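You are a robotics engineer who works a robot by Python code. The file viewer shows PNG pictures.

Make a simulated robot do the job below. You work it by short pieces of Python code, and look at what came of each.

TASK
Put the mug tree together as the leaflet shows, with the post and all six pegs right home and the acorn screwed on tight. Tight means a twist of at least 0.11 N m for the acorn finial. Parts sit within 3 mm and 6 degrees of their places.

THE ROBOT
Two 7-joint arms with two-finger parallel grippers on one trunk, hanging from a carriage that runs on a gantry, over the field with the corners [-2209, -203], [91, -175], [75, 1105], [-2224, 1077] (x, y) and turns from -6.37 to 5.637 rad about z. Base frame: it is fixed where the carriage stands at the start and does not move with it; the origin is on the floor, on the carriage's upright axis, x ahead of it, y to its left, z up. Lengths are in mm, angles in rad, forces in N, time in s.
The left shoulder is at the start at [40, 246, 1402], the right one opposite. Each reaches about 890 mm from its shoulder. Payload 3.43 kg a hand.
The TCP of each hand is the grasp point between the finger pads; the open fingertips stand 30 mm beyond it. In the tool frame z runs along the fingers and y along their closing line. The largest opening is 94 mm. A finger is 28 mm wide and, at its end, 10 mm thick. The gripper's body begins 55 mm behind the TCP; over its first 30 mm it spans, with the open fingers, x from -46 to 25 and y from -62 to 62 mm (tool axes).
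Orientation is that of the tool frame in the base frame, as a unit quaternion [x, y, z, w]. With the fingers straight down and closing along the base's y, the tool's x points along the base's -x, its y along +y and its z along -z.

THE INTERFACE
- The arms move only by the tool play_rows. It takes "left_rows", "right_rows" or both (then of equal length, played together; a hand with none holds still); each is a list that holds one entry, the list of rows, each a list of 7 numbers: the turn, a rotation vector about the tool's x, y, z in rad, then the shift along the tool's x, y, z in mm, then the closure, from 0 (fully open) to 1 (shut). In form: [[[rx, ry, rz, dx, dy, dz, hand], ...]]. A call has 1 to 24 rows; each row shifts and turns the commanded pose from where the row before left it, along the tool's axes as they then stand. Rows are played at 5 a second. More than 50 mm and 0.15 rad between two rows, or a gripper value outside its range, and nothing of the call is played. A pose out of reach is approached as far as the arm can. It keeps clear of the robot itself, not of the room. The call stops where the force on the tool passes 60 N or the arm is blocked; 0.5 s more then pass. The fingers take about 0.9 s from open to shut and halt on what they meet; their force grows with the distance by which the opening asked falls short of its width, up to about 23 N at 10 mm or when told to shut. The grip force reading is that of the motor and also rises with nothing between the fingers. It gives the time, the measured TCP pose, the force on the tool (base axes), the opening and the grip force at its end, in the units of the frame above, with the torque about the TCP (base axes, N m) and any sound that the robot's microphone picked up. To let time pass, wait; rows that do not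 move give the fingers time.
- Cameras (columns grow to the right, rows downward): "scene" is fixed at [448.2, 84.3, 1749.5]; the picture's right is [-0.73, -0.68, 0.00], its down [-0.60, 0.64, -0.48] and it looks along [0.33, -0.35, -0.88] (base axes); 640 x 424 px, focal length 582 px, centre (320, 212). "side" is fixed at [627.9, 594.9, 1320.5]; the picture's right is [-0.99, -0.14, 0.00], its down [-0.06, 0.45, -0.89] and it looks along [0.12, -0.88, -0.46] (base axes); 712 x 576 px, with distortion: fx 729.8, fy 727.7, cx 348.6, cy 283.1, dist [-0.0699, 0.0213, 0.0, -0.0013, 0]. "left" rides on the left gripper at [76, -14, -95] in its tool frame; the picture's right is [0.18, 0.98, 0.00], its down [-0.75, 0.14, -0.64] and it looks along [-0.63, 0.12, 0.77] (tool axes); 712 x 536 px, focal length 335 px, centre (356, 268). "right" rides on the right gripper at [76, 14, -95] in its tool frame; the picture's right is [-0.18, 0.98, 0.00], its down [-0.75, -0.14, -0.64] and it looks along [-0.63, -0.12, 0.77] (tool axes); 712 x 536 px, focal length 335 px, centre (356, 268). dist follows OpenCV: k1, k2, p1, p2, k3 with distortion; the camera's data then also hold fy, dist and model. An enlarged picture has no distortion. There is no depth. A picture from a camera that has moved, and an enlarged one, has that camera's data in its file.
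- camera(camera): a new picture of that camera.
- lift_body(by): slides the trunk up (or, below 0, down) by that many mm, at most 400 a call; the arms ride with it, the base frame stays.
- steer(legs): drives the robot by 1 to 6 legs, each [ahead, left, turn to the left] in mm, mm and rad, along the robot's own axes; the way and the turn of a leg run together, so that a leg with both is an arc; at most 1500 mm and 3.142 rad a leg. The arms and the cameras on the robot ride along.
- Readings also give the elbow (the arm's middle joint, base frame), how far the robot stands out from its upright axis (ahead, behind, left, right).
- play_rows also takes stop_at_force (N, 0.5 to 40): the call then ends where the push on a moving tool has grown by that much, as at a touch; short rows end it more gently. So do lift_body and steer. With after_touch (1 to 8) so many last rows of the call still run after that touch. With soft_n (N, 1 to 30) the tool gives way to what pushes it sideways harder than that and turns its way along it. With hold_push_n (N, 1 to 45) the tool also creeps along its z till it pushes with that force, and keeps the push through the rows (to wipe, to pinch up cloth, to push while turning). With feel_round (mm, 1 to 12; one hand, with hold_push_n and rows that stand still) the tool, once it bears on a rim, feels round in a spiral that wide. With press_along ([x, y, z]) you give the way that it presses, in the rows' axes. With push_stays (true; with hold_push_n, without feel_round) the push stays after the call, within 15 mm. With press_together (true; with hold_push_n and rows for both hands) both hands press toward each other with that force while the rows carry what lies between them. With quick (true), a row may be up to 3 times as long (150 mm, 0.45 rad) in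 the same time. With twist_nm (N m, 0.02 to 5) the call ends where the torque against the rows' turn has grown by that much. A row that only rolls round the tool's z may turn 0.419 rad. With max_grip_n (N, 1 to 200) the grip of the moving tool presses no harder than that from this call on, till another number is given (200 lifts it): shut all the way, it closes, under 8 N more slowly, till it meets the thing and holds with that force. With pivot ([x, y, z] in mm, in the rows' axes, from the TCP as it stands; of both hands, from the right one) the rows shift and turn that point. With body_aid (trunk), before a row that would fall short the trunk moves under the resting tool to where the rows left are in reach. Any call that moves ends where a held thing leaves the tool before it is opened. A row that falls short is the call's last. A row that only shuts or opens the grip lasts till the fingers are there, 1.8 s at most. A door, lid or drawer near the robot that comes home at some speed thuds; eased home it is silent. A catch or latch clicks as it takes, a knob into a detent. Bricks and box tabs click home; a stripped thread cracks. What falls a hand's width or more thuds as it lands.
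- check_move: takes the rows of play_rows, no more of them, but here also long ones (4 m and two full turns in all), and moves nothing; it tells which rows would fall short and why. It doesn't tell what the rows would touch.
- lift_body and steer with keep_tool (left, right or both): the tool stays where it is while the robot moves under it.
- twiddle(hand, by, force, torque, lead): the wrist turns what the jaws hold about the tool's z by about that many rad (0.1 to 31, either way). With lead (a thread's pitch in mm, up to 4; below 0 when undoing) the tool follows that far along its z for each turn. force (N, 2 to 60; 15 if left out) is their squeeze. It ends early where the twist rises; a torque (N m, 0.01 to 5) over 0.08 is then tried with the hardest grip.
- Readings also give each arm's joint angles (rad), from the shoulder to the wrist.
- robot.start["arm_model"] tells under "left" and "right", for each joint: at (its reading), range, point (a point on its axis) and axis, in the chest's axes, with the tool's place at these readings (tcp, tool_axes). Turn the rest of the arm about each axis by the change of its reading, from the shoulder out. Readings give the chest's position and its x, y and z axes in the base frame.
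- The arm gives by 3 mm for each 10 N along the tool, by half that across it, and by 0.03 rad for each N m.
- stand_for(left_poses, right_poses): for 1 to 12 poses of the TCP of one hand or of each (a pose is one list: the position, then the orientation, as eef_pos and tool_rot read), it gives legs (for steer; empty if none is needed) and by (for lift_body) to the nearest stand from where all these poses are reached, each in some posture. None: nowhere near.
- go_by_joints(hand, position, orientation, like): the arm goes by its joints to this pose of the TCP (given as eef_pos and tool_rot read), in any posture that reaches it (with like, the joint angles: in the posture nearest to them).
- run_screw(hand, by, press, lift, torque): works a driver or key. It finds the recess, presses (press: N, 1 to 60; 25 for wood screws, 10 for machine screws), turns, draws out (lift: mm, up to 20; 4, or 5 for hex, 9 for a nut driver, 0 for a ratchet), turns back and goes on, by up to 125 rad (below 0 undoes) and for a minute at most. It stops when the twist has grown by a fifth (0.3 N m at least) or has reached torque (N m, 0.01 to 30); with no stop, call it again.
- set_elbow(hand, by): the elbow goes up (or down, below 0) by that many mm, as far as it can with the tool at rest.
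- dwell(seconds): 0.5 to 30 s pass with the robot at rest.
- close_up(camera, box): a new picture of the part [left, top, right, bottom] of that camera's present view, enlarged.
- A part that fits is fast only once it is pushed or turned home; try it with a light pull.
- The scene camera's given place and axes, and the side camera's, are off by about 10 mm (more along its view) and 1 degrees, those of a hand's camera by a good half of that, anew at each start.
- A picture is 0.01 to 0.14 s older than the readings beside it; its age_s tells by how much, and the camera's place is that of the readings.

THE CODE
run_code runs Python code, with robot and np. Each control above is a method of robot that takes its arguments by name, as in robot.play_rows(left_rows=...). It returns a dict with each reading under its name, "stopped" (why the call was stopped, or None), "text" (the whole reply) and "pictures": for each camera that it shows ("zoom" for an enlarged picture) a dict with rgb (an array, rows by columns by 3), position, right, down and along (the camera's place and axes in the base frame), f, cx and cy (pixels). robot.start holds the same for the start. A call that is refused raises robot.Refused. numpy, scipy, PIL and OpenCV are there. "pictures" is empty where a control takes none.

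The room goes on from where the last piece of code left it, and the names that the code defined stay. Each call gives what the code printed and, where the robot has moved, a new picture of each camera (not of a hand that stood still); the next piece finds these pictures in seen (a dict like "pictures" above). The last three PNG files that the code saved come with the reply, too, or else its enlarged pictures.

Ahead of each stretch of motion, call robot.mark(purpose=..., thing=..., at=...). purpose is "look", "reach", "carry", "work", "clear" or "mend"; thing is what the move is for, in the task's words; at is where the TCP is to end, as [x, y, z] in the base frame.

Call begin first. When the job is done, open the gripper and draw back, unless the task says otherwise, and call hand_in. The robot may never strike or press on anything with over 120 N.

Request:
begin()

```text
The code runs in /workdir/runs/start0.
time_s: 0.0
left_eef_pos: [576.6, 31.5, 1092.7]
left_tool_rot: [0.0, 1.0, 0.0, 0.0]
left_ft_force: [0.0, -0.8, 0.1]
left_moment: [0.01, 0.01, 0.0]
left_grip_width: 94.0
left_finger_force: 0.0
left_joint angles: [0.635, -0.253, -0.264, 1.332, -0.094, -2.009, 0.447]
left_elbow: [256.8, 154.7, 1156.4]
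right_eef_pos: [393.5, -384.0, 1156.6]
right_tool_rot: [0.001, 1.0, 0.0, 0.0]
right_ft_force: [0.6, -0.1, 0.0]
right_moment: [0.03, 0.05, 0.02]
right_grip_width: 94.1
right_finger_force: 0.1
right_joint angles: [-0.597, 2.145, 0.379, 2.114, -1.077, 0.25, 2.456]
right_elbow: [173.9, -526.3, 1546.3]
trunk travel left (down, up): [-635.0, 146.0]
robot x, y, heading: [0.7, -1.2, -0.003]
stands out: [627.0, 94.0, 316.0, 609.0]
chest position: [-0.2, 0.3, 1401.8]
chest axes: [[1.0, 0.0, 0.0], [0.0, 1.0, 0.0], [0.0, 0.0, 1.0]]
at 0 s; pictures: scene, right, left, side
```

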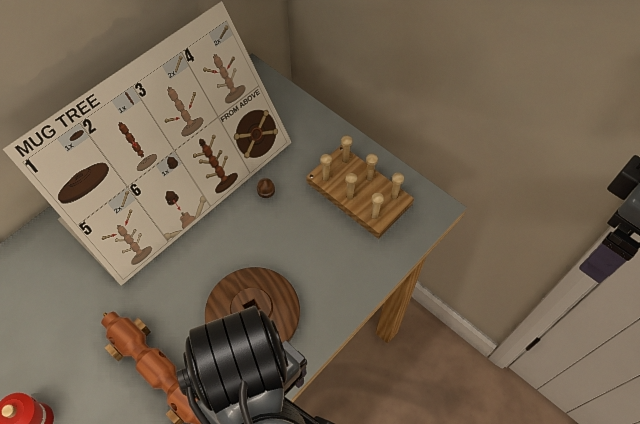

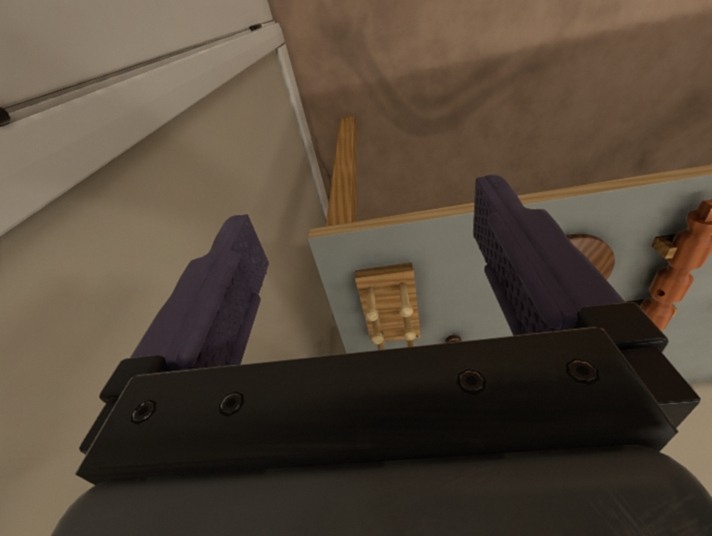

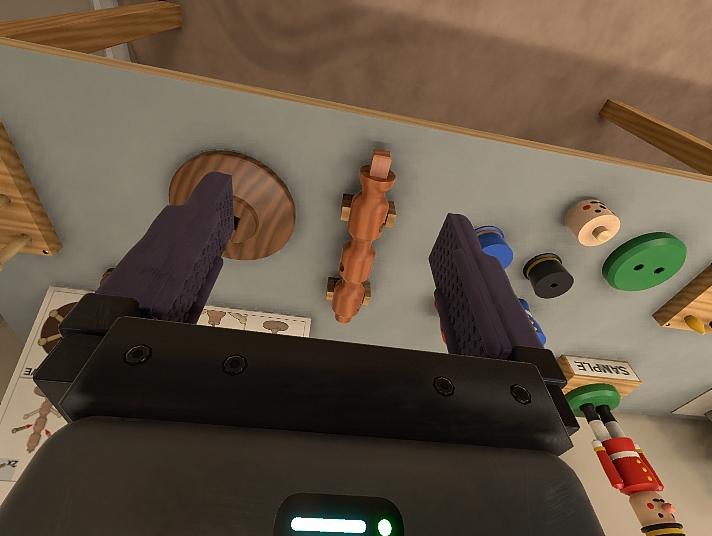

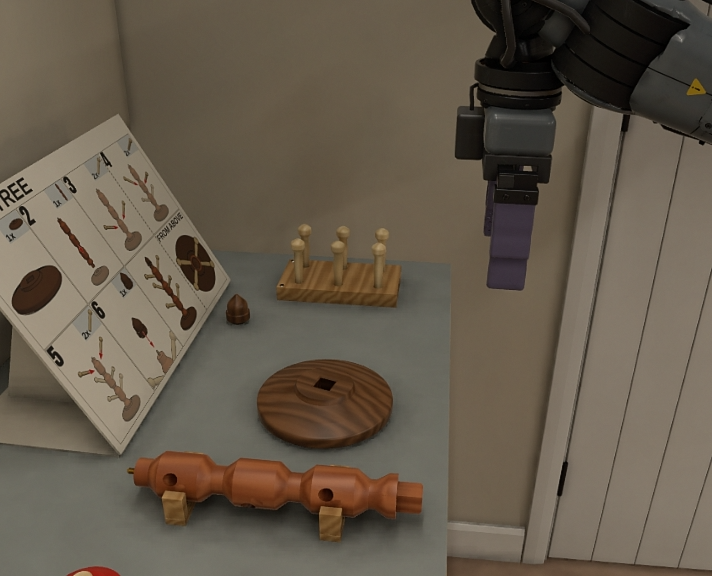

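```python
from PIL import Image
import json
def save(p,name,scale=1):
    im=Image.fromarray(np.asarray(p['rgb']).astype(np.uint8))
    if scale!=1: im=im.resize((int(im.width*scale),int(im.height*scale)),Image.LANCZOS)
    im.save(name)
print(robot.start.keys())
print(robot.start['arm_model'])
for k,p in robot.start['pictures'].items():
    print(k,{a:b for a,b in p.items() if a!='rgb'})
r=robot.close_up(camera='scene',box=[0,0,300,290]); p=r['pictures']['zoom']; print({a:b for a,b in p.items() if a!='rgb'}, p['rgb'].shape); save(p,'a.png')
print(r['text'])
```

```text
dict_keys(['stopped', 'text', 'time_s', 'left_eef_pos', 'left_tool_rot', 'left_ft_force', 'left_moment', 'left_grip_width', 'left_finger_force', 'left_joint angles', 'left_elbow', 'right_eef_pos', 'right_tool_rot', 'right_ft_force', 'right_moment', 'right_grip_width', 'right_finger_force', 'right_joint angles', 'right_elbow', 'trunk travel left (down, up)', 'robot x, y, heading', 'stands out', 'chest position', 'chest axes', 'pictures', 'arm_model'])
{'left': {'at': [0.63582, -0.2529, -0.26337, 1.33081, -0.09425, -2.0094, 0.44628], 'range': [[-1.15192, 2.96706], [-0.40143, 2.56563], [-2.56563, 2.56563], [0.03491, 2.51327], [-1.46608, 1.46608], [-2.00713, 2.00713], [-3.00197, 3.00197]], 'point': [[40.0, 173.2, 0.0], [40.0, 246.2, 0.0], [98.4, 220.7, -79.2], [257.9, 153.5, -244.3], [511.5, 61.7, -153.0], [575.3, 31.1, -119.8], [575.3, 31.1, -174.8]], 'axis': [[0.0, -1.0, 0.0], [0.8046, 0.0, 0.5938], [-0.5749, 0.2503, 0.779], [-0.3529, -0.9348, 0.0399], [-0.383, 0.1832, 0.9054], [-0.4316, -0.902, 0.0], [0.0, -0.0001, 1.0]], 'slides': [False, False, False, False, False, False, False], 'tcp': [575.3, 31.1, -309.8], 'tool_axes': [[-1.0, 0.0, 0.0], [0.0, 1.0, 0.0001], [0.0, 0.0001, -1.0]]}, 'right': {'at': [-0.59655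, 2.14553, 0.37874, 2.11377, -1.07704, 0.24993, 2.45498], 'range': [[-1.15192, 2.96706], [-0.40143, 2.56563], [-2.56563, 2.56563], [0.03491, 2.51327], [-1.46608, 1.46608], [-2.00713, 2.00713], [-3.00197, 3.00197]], 'point': [[40.0, -173.2, 0.0], [40.0, -246.2, 0.0], [71.0, -331.5, 45.7], [173.0, -524.3, 144.1], [380.2, -372.0, 21.8], [395.2, -384.3, -53.9], [395.2, -384.4, -108.9]], 'axis': [[0.0, -1.0, 0.0], [-0.8273, 0.0, 0.5618], [0.3054, -0.8393, 0.4497], [0.1322, 0.5051, 0.8529], [0.7488, -0.6147, 0.248], [0.6346, 0.7729, -0.0004], [0.0003, -0.0007, -1.0]], 'slides': [False, False, False, False, False, False, False], 'tcp': [395.2, -384.5, -243.9], 'tool_axes': [[-1.0, 0.0009, -0.0003], [0.0009, 1.0, -0.0007], [0.0003, -0.0007, -1.0]]}}
scene {'position': array([ 448.2,   84.3, 1749.5]), 'right': array([-0.7316, -0.6817,  0.    ]), 'down': array([-0.5988,  0.6426, -0.4779]), 'along': array([ 0.3258, -0.3497, -0.8784]), 'f': 582.5, 'cx': 320.0, 'cy': 212.0, 'age_s': 0.093}
right {'position': array([ 319.7, -369.2, 1251.4]), 'right': array([ 1.862e-01,  9.825e-01, -3.000e-04]), 'down': array([ 0.7522, -0.1423,  0.6434]), 'along': array([ 0.6321, -0.12  , -0.7655]), 'f': 335.2, 'cx': 356.0, 'cy': 268.0, 'age_s': 0.025}
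left {'position': array([ 498.7,   18.7, 1186. ]), 'right': array([-1.843e-01,  9.829e-01,  8.000e-04]), 'down': array([0.7538, 0.1408, 0.6418]), 'along': array([ 0.6307,  0.1189, -0.7669]), 'f': 335.2, 'cx': 356.0, 'cy': 268.0, 'age_s': 0.031}
side {'position': array([ 627.9,  594.9, 1320.5]), 'right': array([-0.9902, -0.1399,  0.    ]), 'down': array([-0.0643,  0.4549, -0.8882]), 'along': array([ 0.1243, -0.8795, -0.4595]), 'f': 729.8, 'cx': 348.6, 'cy': 283.1, 'fy': 727.7, 'dist': array([-0.0699,  0.0213,  0.    , -0.0013,  0.    ]), 'model': 'radial', 'age_s': 0.069}
{'position': array([ 448.2,   84.3, 1749.5]), 'right': array([-0.7316, -0.6817,  0.    ]), 'down': array([-0.5988,  0.6426, -0.4779]), 'along': array([ 0.3258, -0.3497, -0.8784]), 'f': 851.6, 'cx': 467.9, 'cy': 310.0, 'age_s': 0.093} (424, 640, 3)
1.46 times; it has an f, cx and cy of its own
at 0 s; pictures: a.png
```

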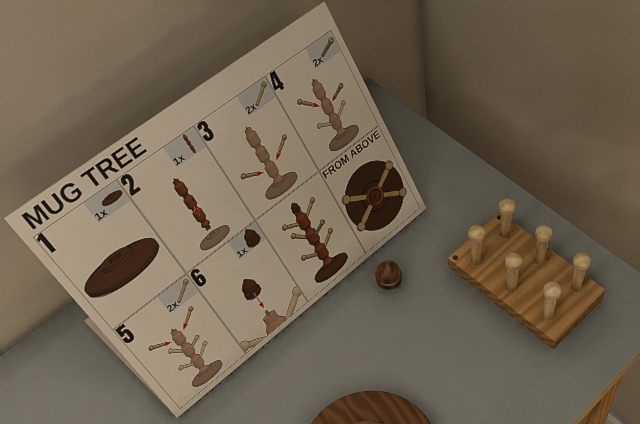

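```python
def zoom(cam,box):
    r=robot.close_up(camera=cam,box=[int(b) for b in box]); return r['pictures']['zoom']
def sheet(ps,name,cols=2):
    ims=[np.asarray(p['rgb'] if isinstance(p,dict) else p).astype(np.uint8) for p in ps]
    h=max(i.shape[0] for i in ims); w=max(i.shape[1] for i in ims)
    rows=(len(ims)+cols-1)//cols
    o=np.zeros((rows*h,cols*w,3),np.uint8)
    for k,i in enumerate(ims):
        o[(k//cols)*h:(k//cols)*h+i.shape[0],(k%cols)*w:(k%cols)*w+i.shape[1]]=i
    Image.fromarray(o).save(name)
ps=[zoom('scene',b) for b in [[60,85,210,185],[125,45,275,145],[160,10,310,110],[70,175,220,275]]]
sheet(ps,'a.png')
ps=[zoom('scene',b) for b in [[120,145,270,245],[150,120,270,200],[195,90,315,170],[10,120,160,220]]]
sheet(ps,'b.png')
```

```text
at 0 s; pictures: a.png, b.png
```

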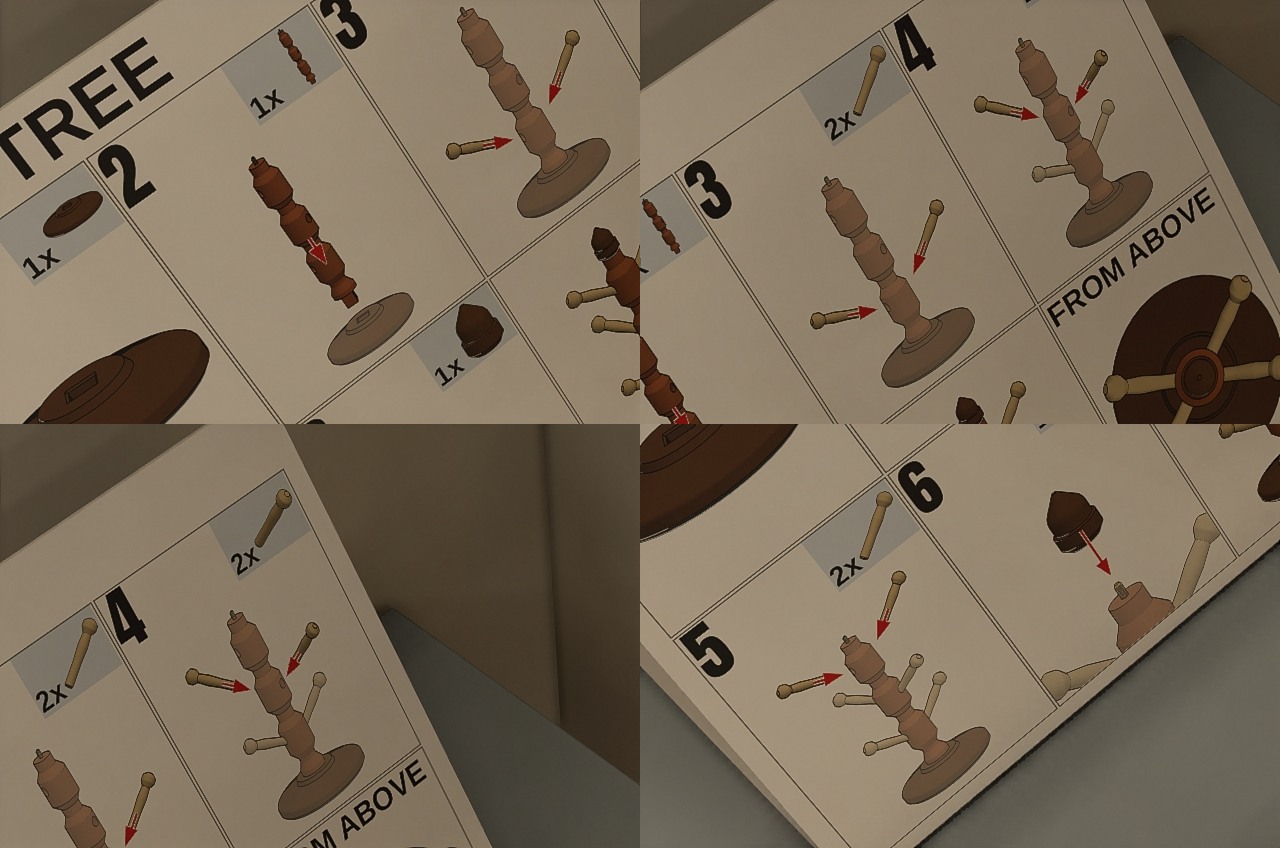

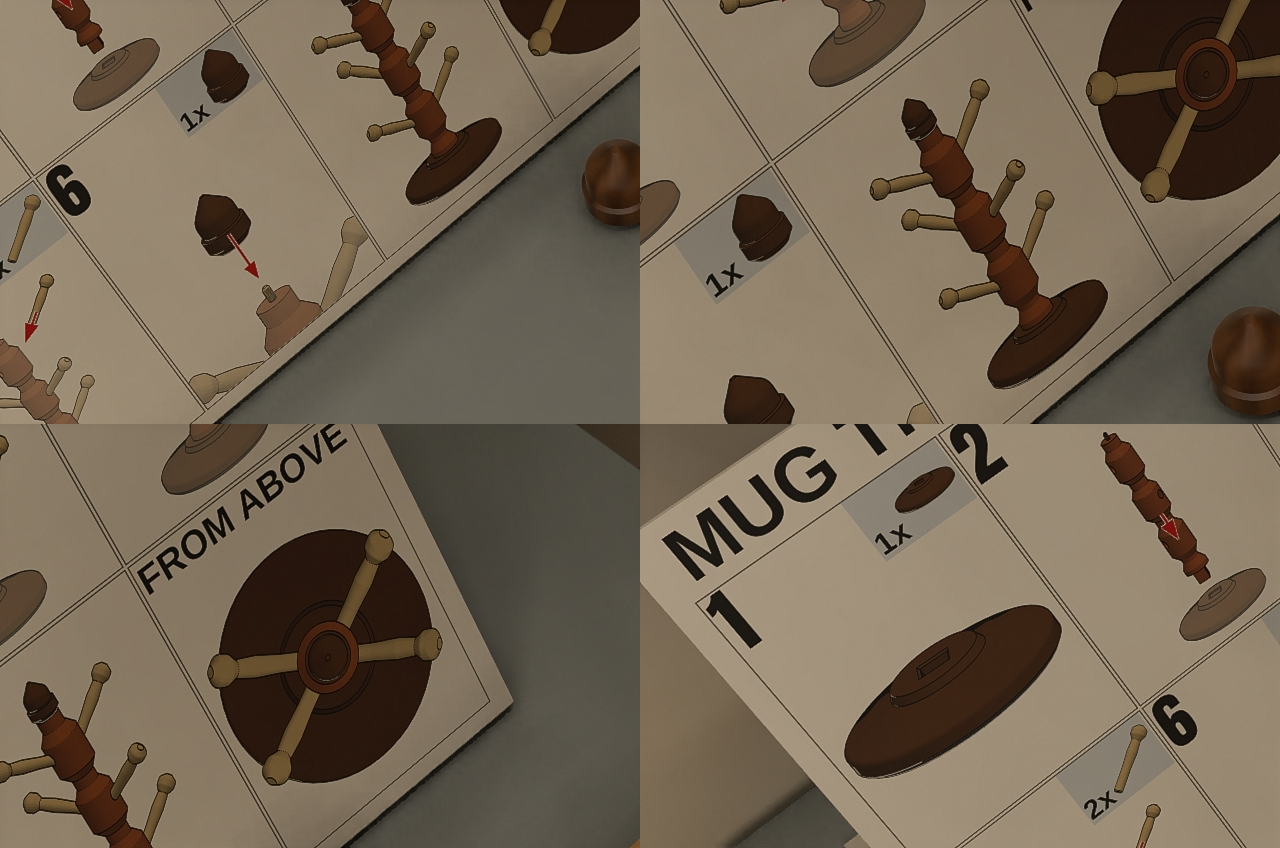

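```python
Z={}
Z['s_post']=zoom('side',[115,400,435,576]); 
Z['s_base']=zoom('side',[245,340,405,460]);
Z['s_rack']=zoom('side',[265,205,415,325]);
Z['s_acorn']=zoom('side',[180,260,300,357]);
sheet([Z[k] for k in ['s_post','s_base','s_rack','s_acorn']],'a.png')
Z['c_post']=zoom('scene',[70,300,250,420]); 
Z['c_base']=zoom('scene',[180,255,330,355]);
Z['c_rack']=zoom('scene',[280,125,450,240]);
Z['c_acorn']=zoom('scene',[215,150,321,220]);
sheet([Z[k] for k in ['c_post','c_base','c_rack','c_acorn']],'b.png')
Z['l_post']=zoom('left',[240,140,500,335]); 
Z['l_base']=zoom('left',[150,140,320,268]);
Z['r_rack']=zoom('right',[330,250,470,355]);
Z['r_post']=zoom('right',[530,190,712,335]);
sheet([Z[k] for k in ['l_post','l_base','r_rack','r_post']],'c.png')
for k,p in Z.items(): print(k,p['rgb'].shape,p['f'],p['cx'],p['cy'])
```

```text
s_post (577, 712, 3) 1599.0 519.9 -95.2
s_base (577, 712, 3) 3231.8 460.9 -232.8
s_rack (577, 712, 3) 3459.2 396.7 374.8
s_acorn (577, 712, 3) 4307.5 998.7 137.6
c_post (424, 640, 3) 2058.0 885.3 -310.9
c_base (424, 640, 3) 2469.7 595.6 -182.3
c_rack (424, 640, 3) 2147.5 154.1 320.8
c_acorn (424, 640, 3) 3516.8 634.0 375.0
l_post (536, 712, 3) 918.1 317.7 351.5
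l_base (536, 712, 3) 1403.8 862.7 536.0
r_rack (536, 712, 3) 1705.0 132.2 92.5
r_post (536, 712, 3) 1239.3 -604.0 288.3
at 0 s; pictures: a.png, b.png, c.png
```

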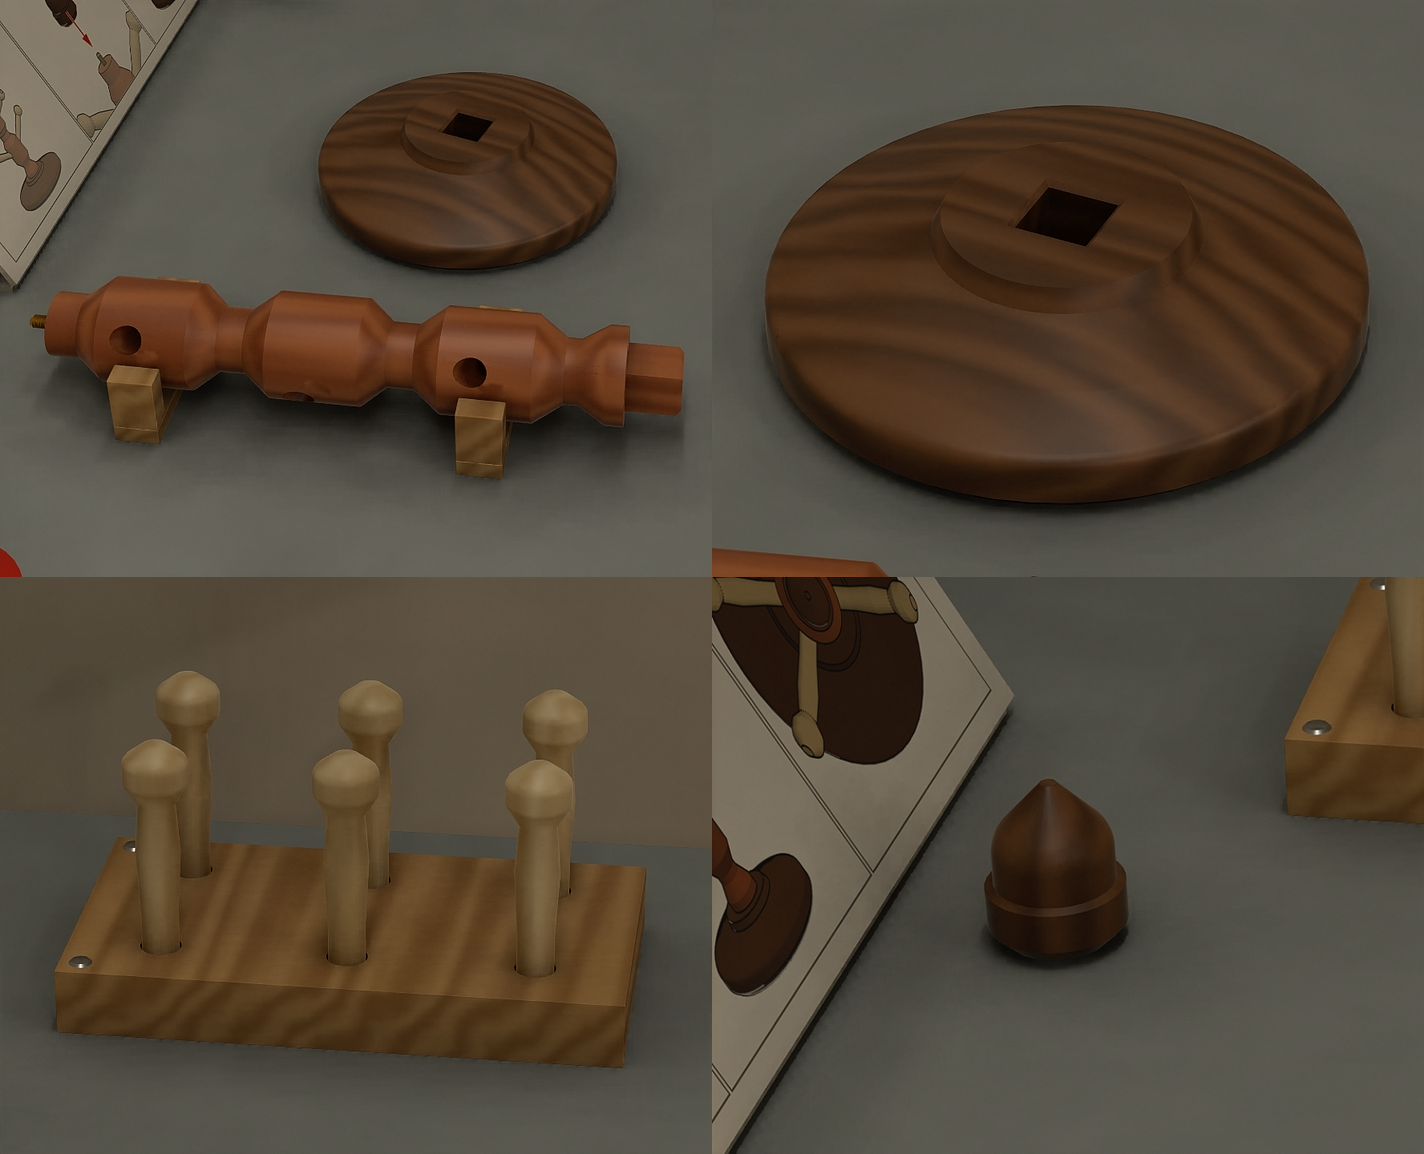

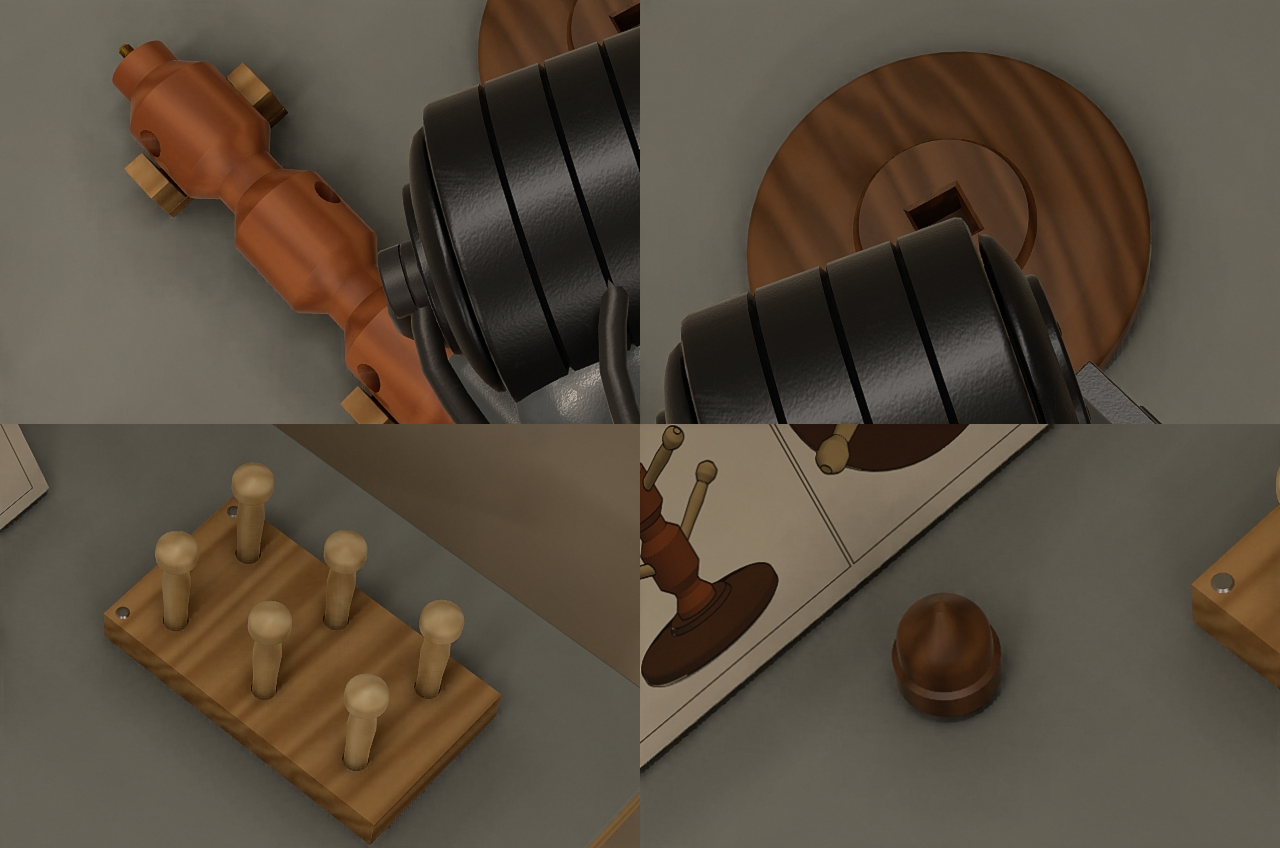

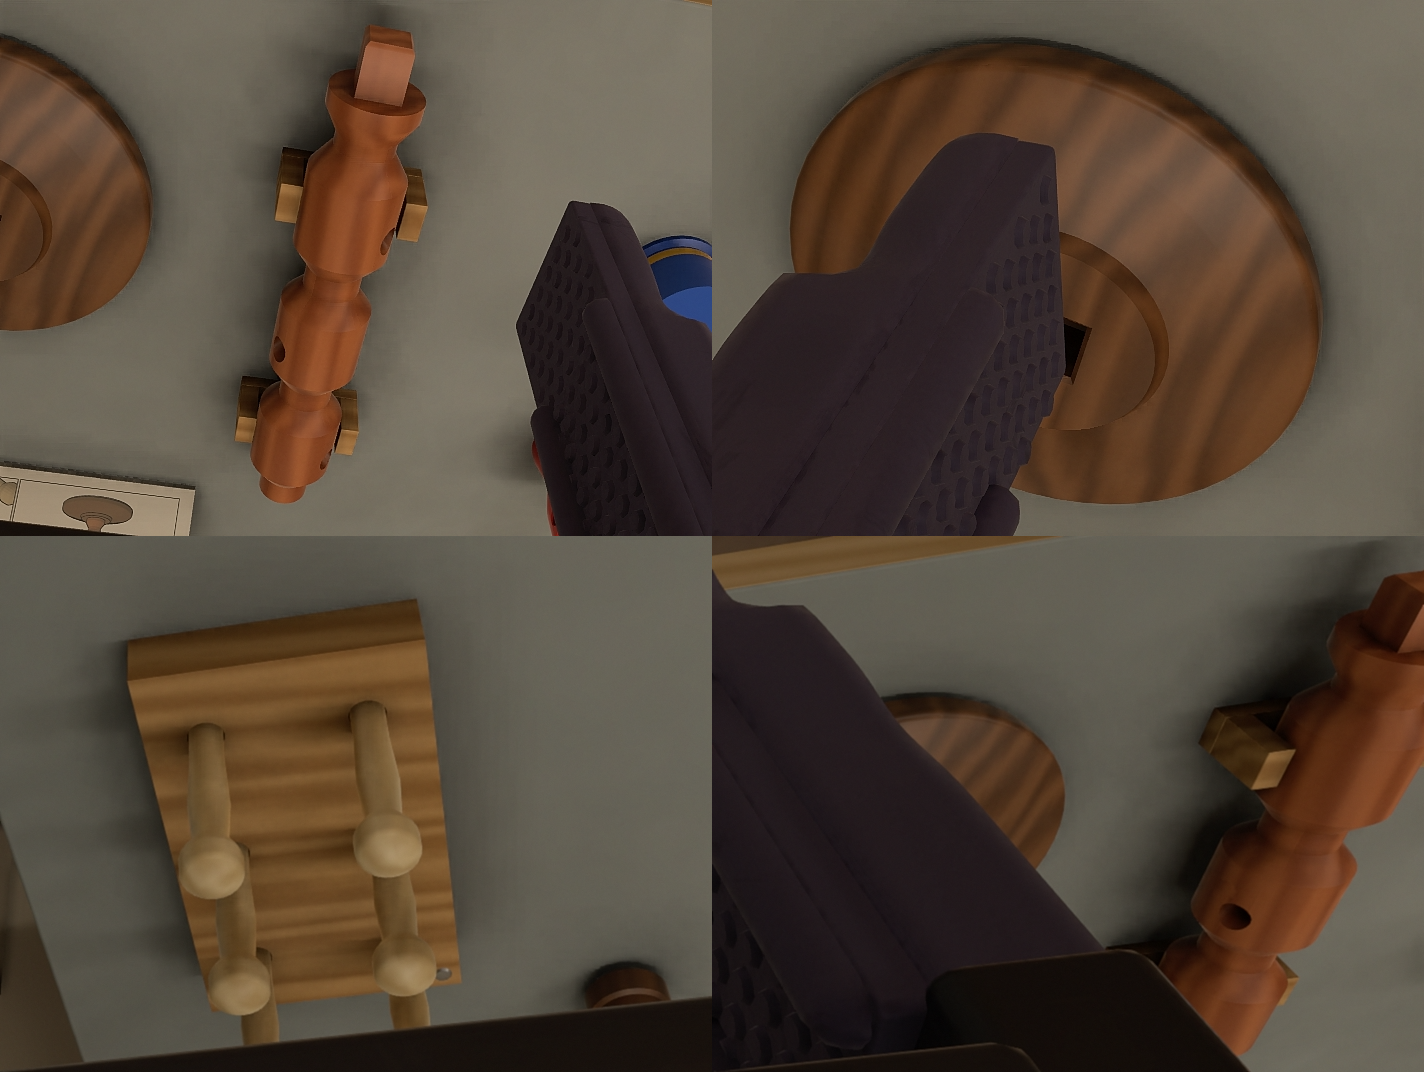

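```python
import cv2
from scipy.spatial.transform import Rotation as Rot
from scipy.optimize import least_squares
np.set_printoptions(precision=3,suppress=True,linewidth=150)
def camR(p):
    M=np.array([p['right'],p['down'],p['along']]).T
    u,s,vt=np.linalg.svd(M); return u@vt
def ray(p,u,v):
    d=camR(p)@np.array([(u-p['cx'])/p['f'],(v-p['cy'])/p['f'],1]); return np.array(p['position'],float),d/np.linalg.norm(d)
def tri(obs):
    A=np.zeros((3,3));b=np.zeros(3);rs=[]
    for p,u,v in obs:
        o,d=ray(p,u,v);M=np.eye(3)-np.outer(d,d);A+=M;b+=M@o;rs.append((o,M))
    x=np.linalg.solve(A,b); return x,[round(float(np.linalg.norm(M@(x-o))),1) for o,M in rs]
print('stud',tri([(Z['s_post'],31,321),(Z['c_post'],124,48)]))
print('screw',tri([(Z['s_rack'],80,385),(Z['c_rack'],123,189),(Z['r_rack'],443,438)]))
print('rack corner',tri([(Z['s_rack'],625,429),(Z['c_rack'],371,401),(Z['r_rack'],425,105)]))
print('acorn',tri([(Z['s_acorn'],336,205),(Z['c_acorn'],302,178)]))
print('low hole',tri([(Z['s_post'],470,372),(Z['c_post'],369,378),(Z['l_post'],388,241)]))
print('top hole',tri([(Z['s_post'],125,339),(Z['c_post'],150,143),(Z['l_post'],326,458)]))
print('mortise',tri([(Z['s_base'],334,175),(Z['c_base'],317,181)]))
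def bright(p,g=0.6):
    a=np.asarray(p['rgb'] if isinstance(p,dict) else p).astype(float)/255
    return (np.clip(a**g,0,1)*255).astype(np.uint8)
def grid(p,step=50,g=0.7):
    a=bright(p,g).copy()
    for x in range(0,a.shape[1],step):
        for y in range(0,a.shape[0],step):
            cv2.circle(a,(x,y),1,(0,255,255),-1)
        if x%100==0: cv2.putText(a,str(x),(x+2,10),0,0.35,(0,255,255),1)
    for y in range(100,a.shape[0],100): cv2.putText(a,str(y),(2,y-2),0,0.35,(0,255,255),1)
    return a
Z['s_fing']=zoom('side',[440,170,590,300]);
Z['s_hand']=zoom('side',[420,0,712,236]);
Z['c_fing']=zoom('scene',[480,180,640,290]);
Z['s_mort']=zoom('side',[295,360,355,408]);
sheet([grid(Z[k]) for k in ['s_fing','s_hand','c_fing','s_mort']],'a.png')
Z['l_f1']=zoom('left',[90,160,290,330]);Z['l_f2']=zoom('left',[390,200,590,370]);
Z['r_f1']=zoom('right',[110,200,310,380]);Z['r_f2']=zoom('right',[450,165,650,345]);
sheet([grid(Z[k],g=0.5) for k in ['l_f1','l_f2','r_f1','r_f2']],'b.png')
```

```text
stud (array([911.869,  98.029, 842.805]), [0.2, 0.2])
screw (array([ 861.594, -340.787,  821.428]), [1.6, 10.3, 11.1])
rack corner (array([ 690.596, -334.732,  820.513]), [1.7, 9.8, 9.9])
acorn (array([ 903.099, -256.432,  846.613]), [0.6, 0.6])
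low hole (array([718.032, 103.051, 839.341]), [3.4, 13.2, 11.4])
top hole (array([868.101, 103.339, 836.46 ]), [4.8, 14.2, 12.2])
mortise (array([755.754, -86.137, 843.265]), [1.6, 1.6])
at 0 s; pictures: a.png, b.png
```

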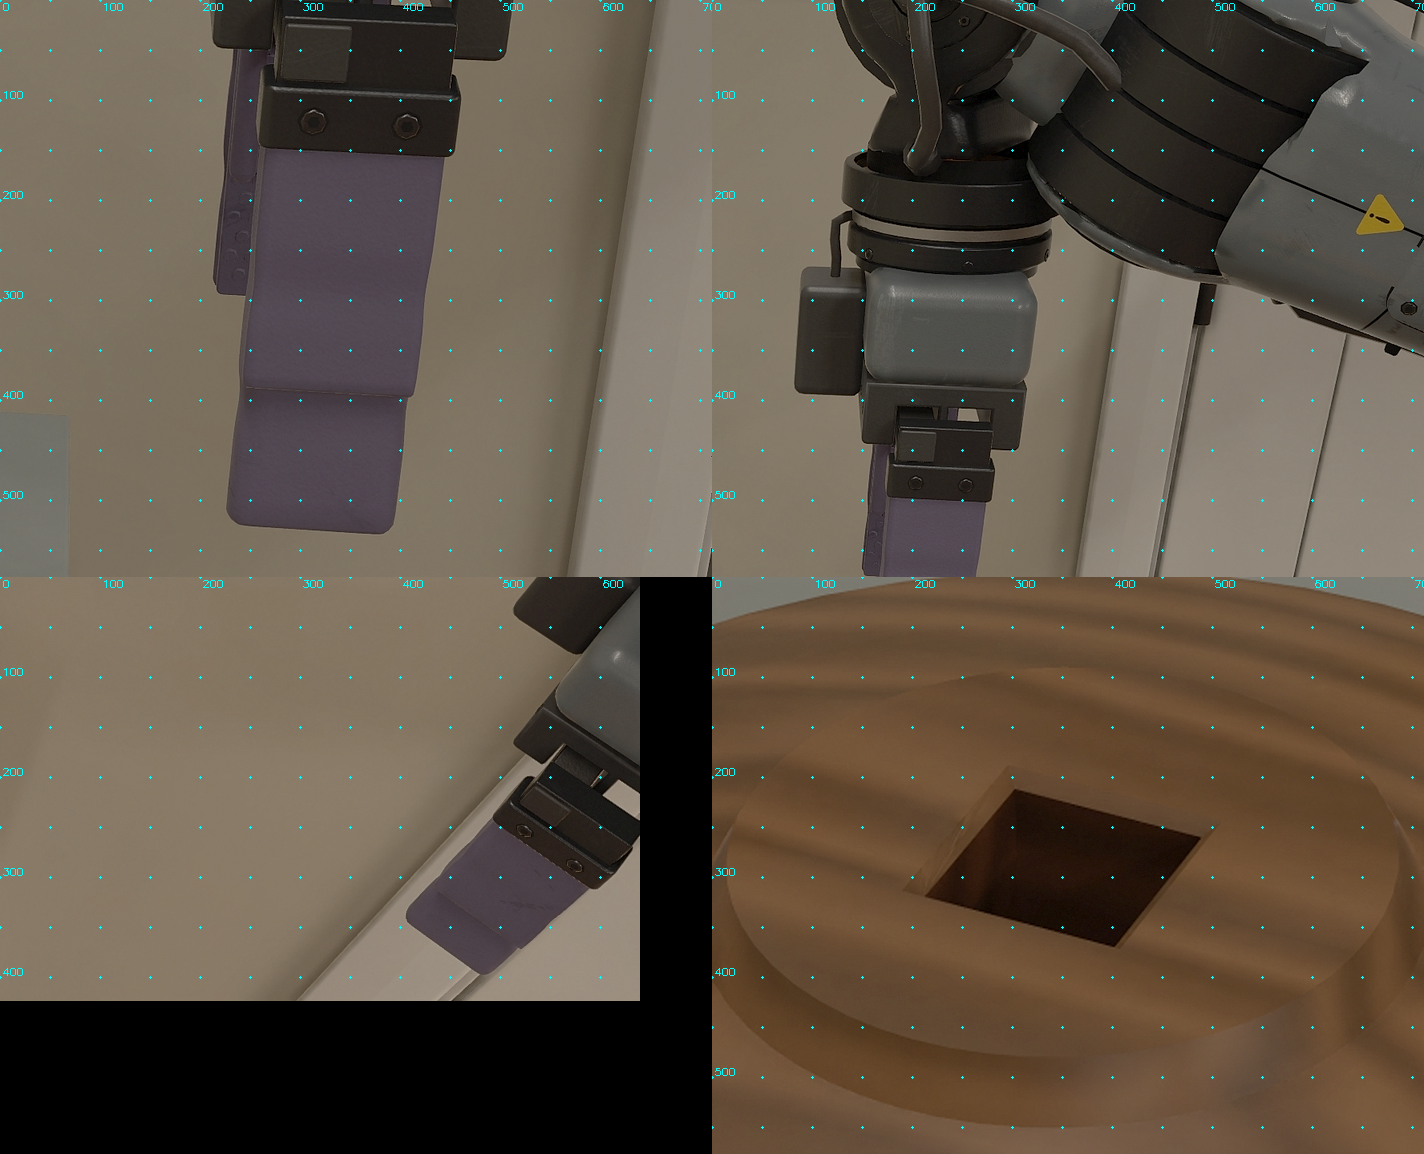

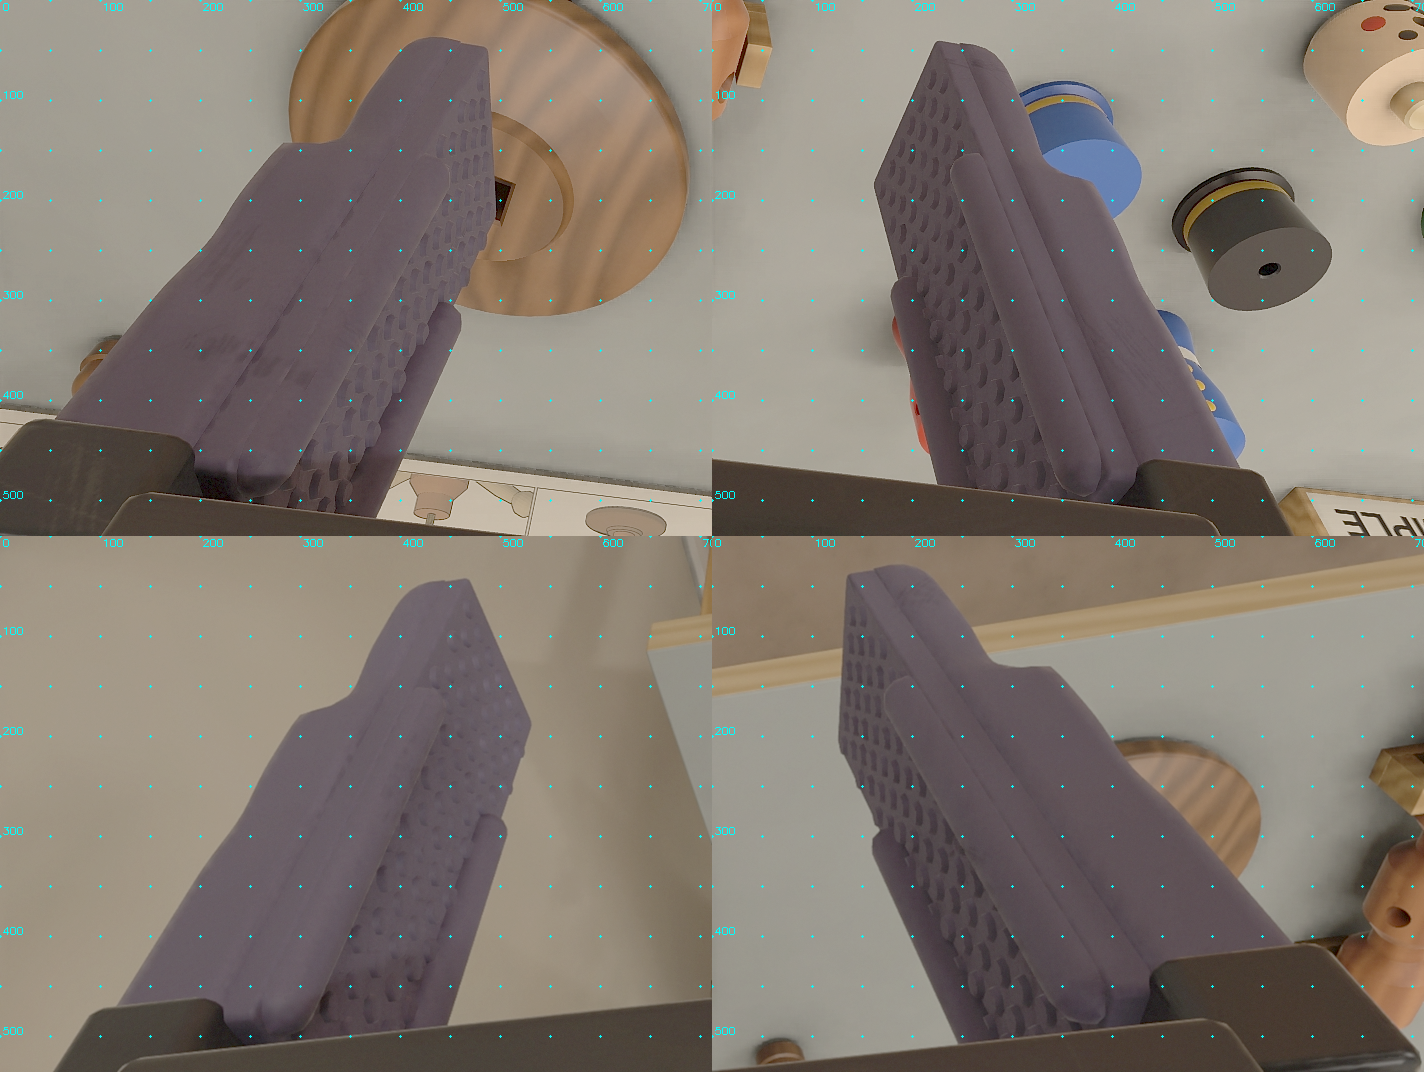

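```python
S0=robot.start
def poseof(r,h): return np.array(r[h+'_eef_pos'],float),Rot.from_quat(r[h+'_tool_rot']).as_matrix()
print(S0['left_tool_rot'],S0['right_tool_rot'],S0['left_eef_pos'],S0['left_joint angles'])
# given mount of the hand cameras in the tool frame
for h in ['left','right']:
    t,R=poseof(S0,h);p=S0['pictures'][h]
    print(h,R.T@(p['position']-t)); print((R.T@camR(p)).T)
r=robot.camera(camera='left'); print(r['text']); print(r.keys())
Z['l_s1']=zoom('left',[100,300,280,435]);Z['l_s2']=zoom('left',[400,330,580,465]);
Z['r_s1']=zoom('right',[90,350,270,485]);Z['r_s2']=zoom('right',[450,310,630,445]);
sheet([grid(Z[k],g=0.5) for k in ['l_s1','l_s2','r_s1','r_s2']],'a.png')
Z['l_rack']=zoom('left',[0,200,140,305]);Z['l_ten']=zoom('left',[300,140,440,245]);Z['l_top']=zoom('left',[280,235,420,340]);Z['r_tab']=zoom('right',[295,205,435,310])
sheet([grid(Z[k]) for k in ['l_rack','l_ten','l_top','r_tab']],'b.png')
Z['s_tab']=zoom('side',[360,235,480,332]);Z['c_tab']=zoom('scene',[365,170,485,250]);Z['s_top']=zoom('side',[105,430,235,535]);Z['c_top']=zoom('scene',[65,275,205,368]);
Z['s_ten']=zoom('side',[300,445,430,550]);Z['c_leaf']=zoom('scene',[240,125,360,205]);
sheet([grid(Z[k]) for k in ['s_tab','c_tab','s_top','c_top','s_ten','c_leaf']],'c.png')
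```

```text
[0.0, 1.0, 0.0, 0.0] [0.001, 1.0, 0.0, 0.0] [576.6, 31.5, 1092.7] [0.635, -0.253, -0.264, 1.332, -0.094, -2.009, 0.447]
left [ 77.9 -12.8 -93.3]
[[ 0.184  0.983 -0.001]
 [-0.754  0.141 -0.642]
 [-0.631  0.119  0.767]]
right [ 73.829  14.652 -94.8  ]
[[-0.184  0.983  0.   ]
 [-0.752 -0.141 -0.643]
 [-0.632 -0.119  0.766]]
taken
dict_keys(['stopped', 'text', 'taken', 'pictures'])
at 0 s; pictures: a.png, b.png, c.png
```

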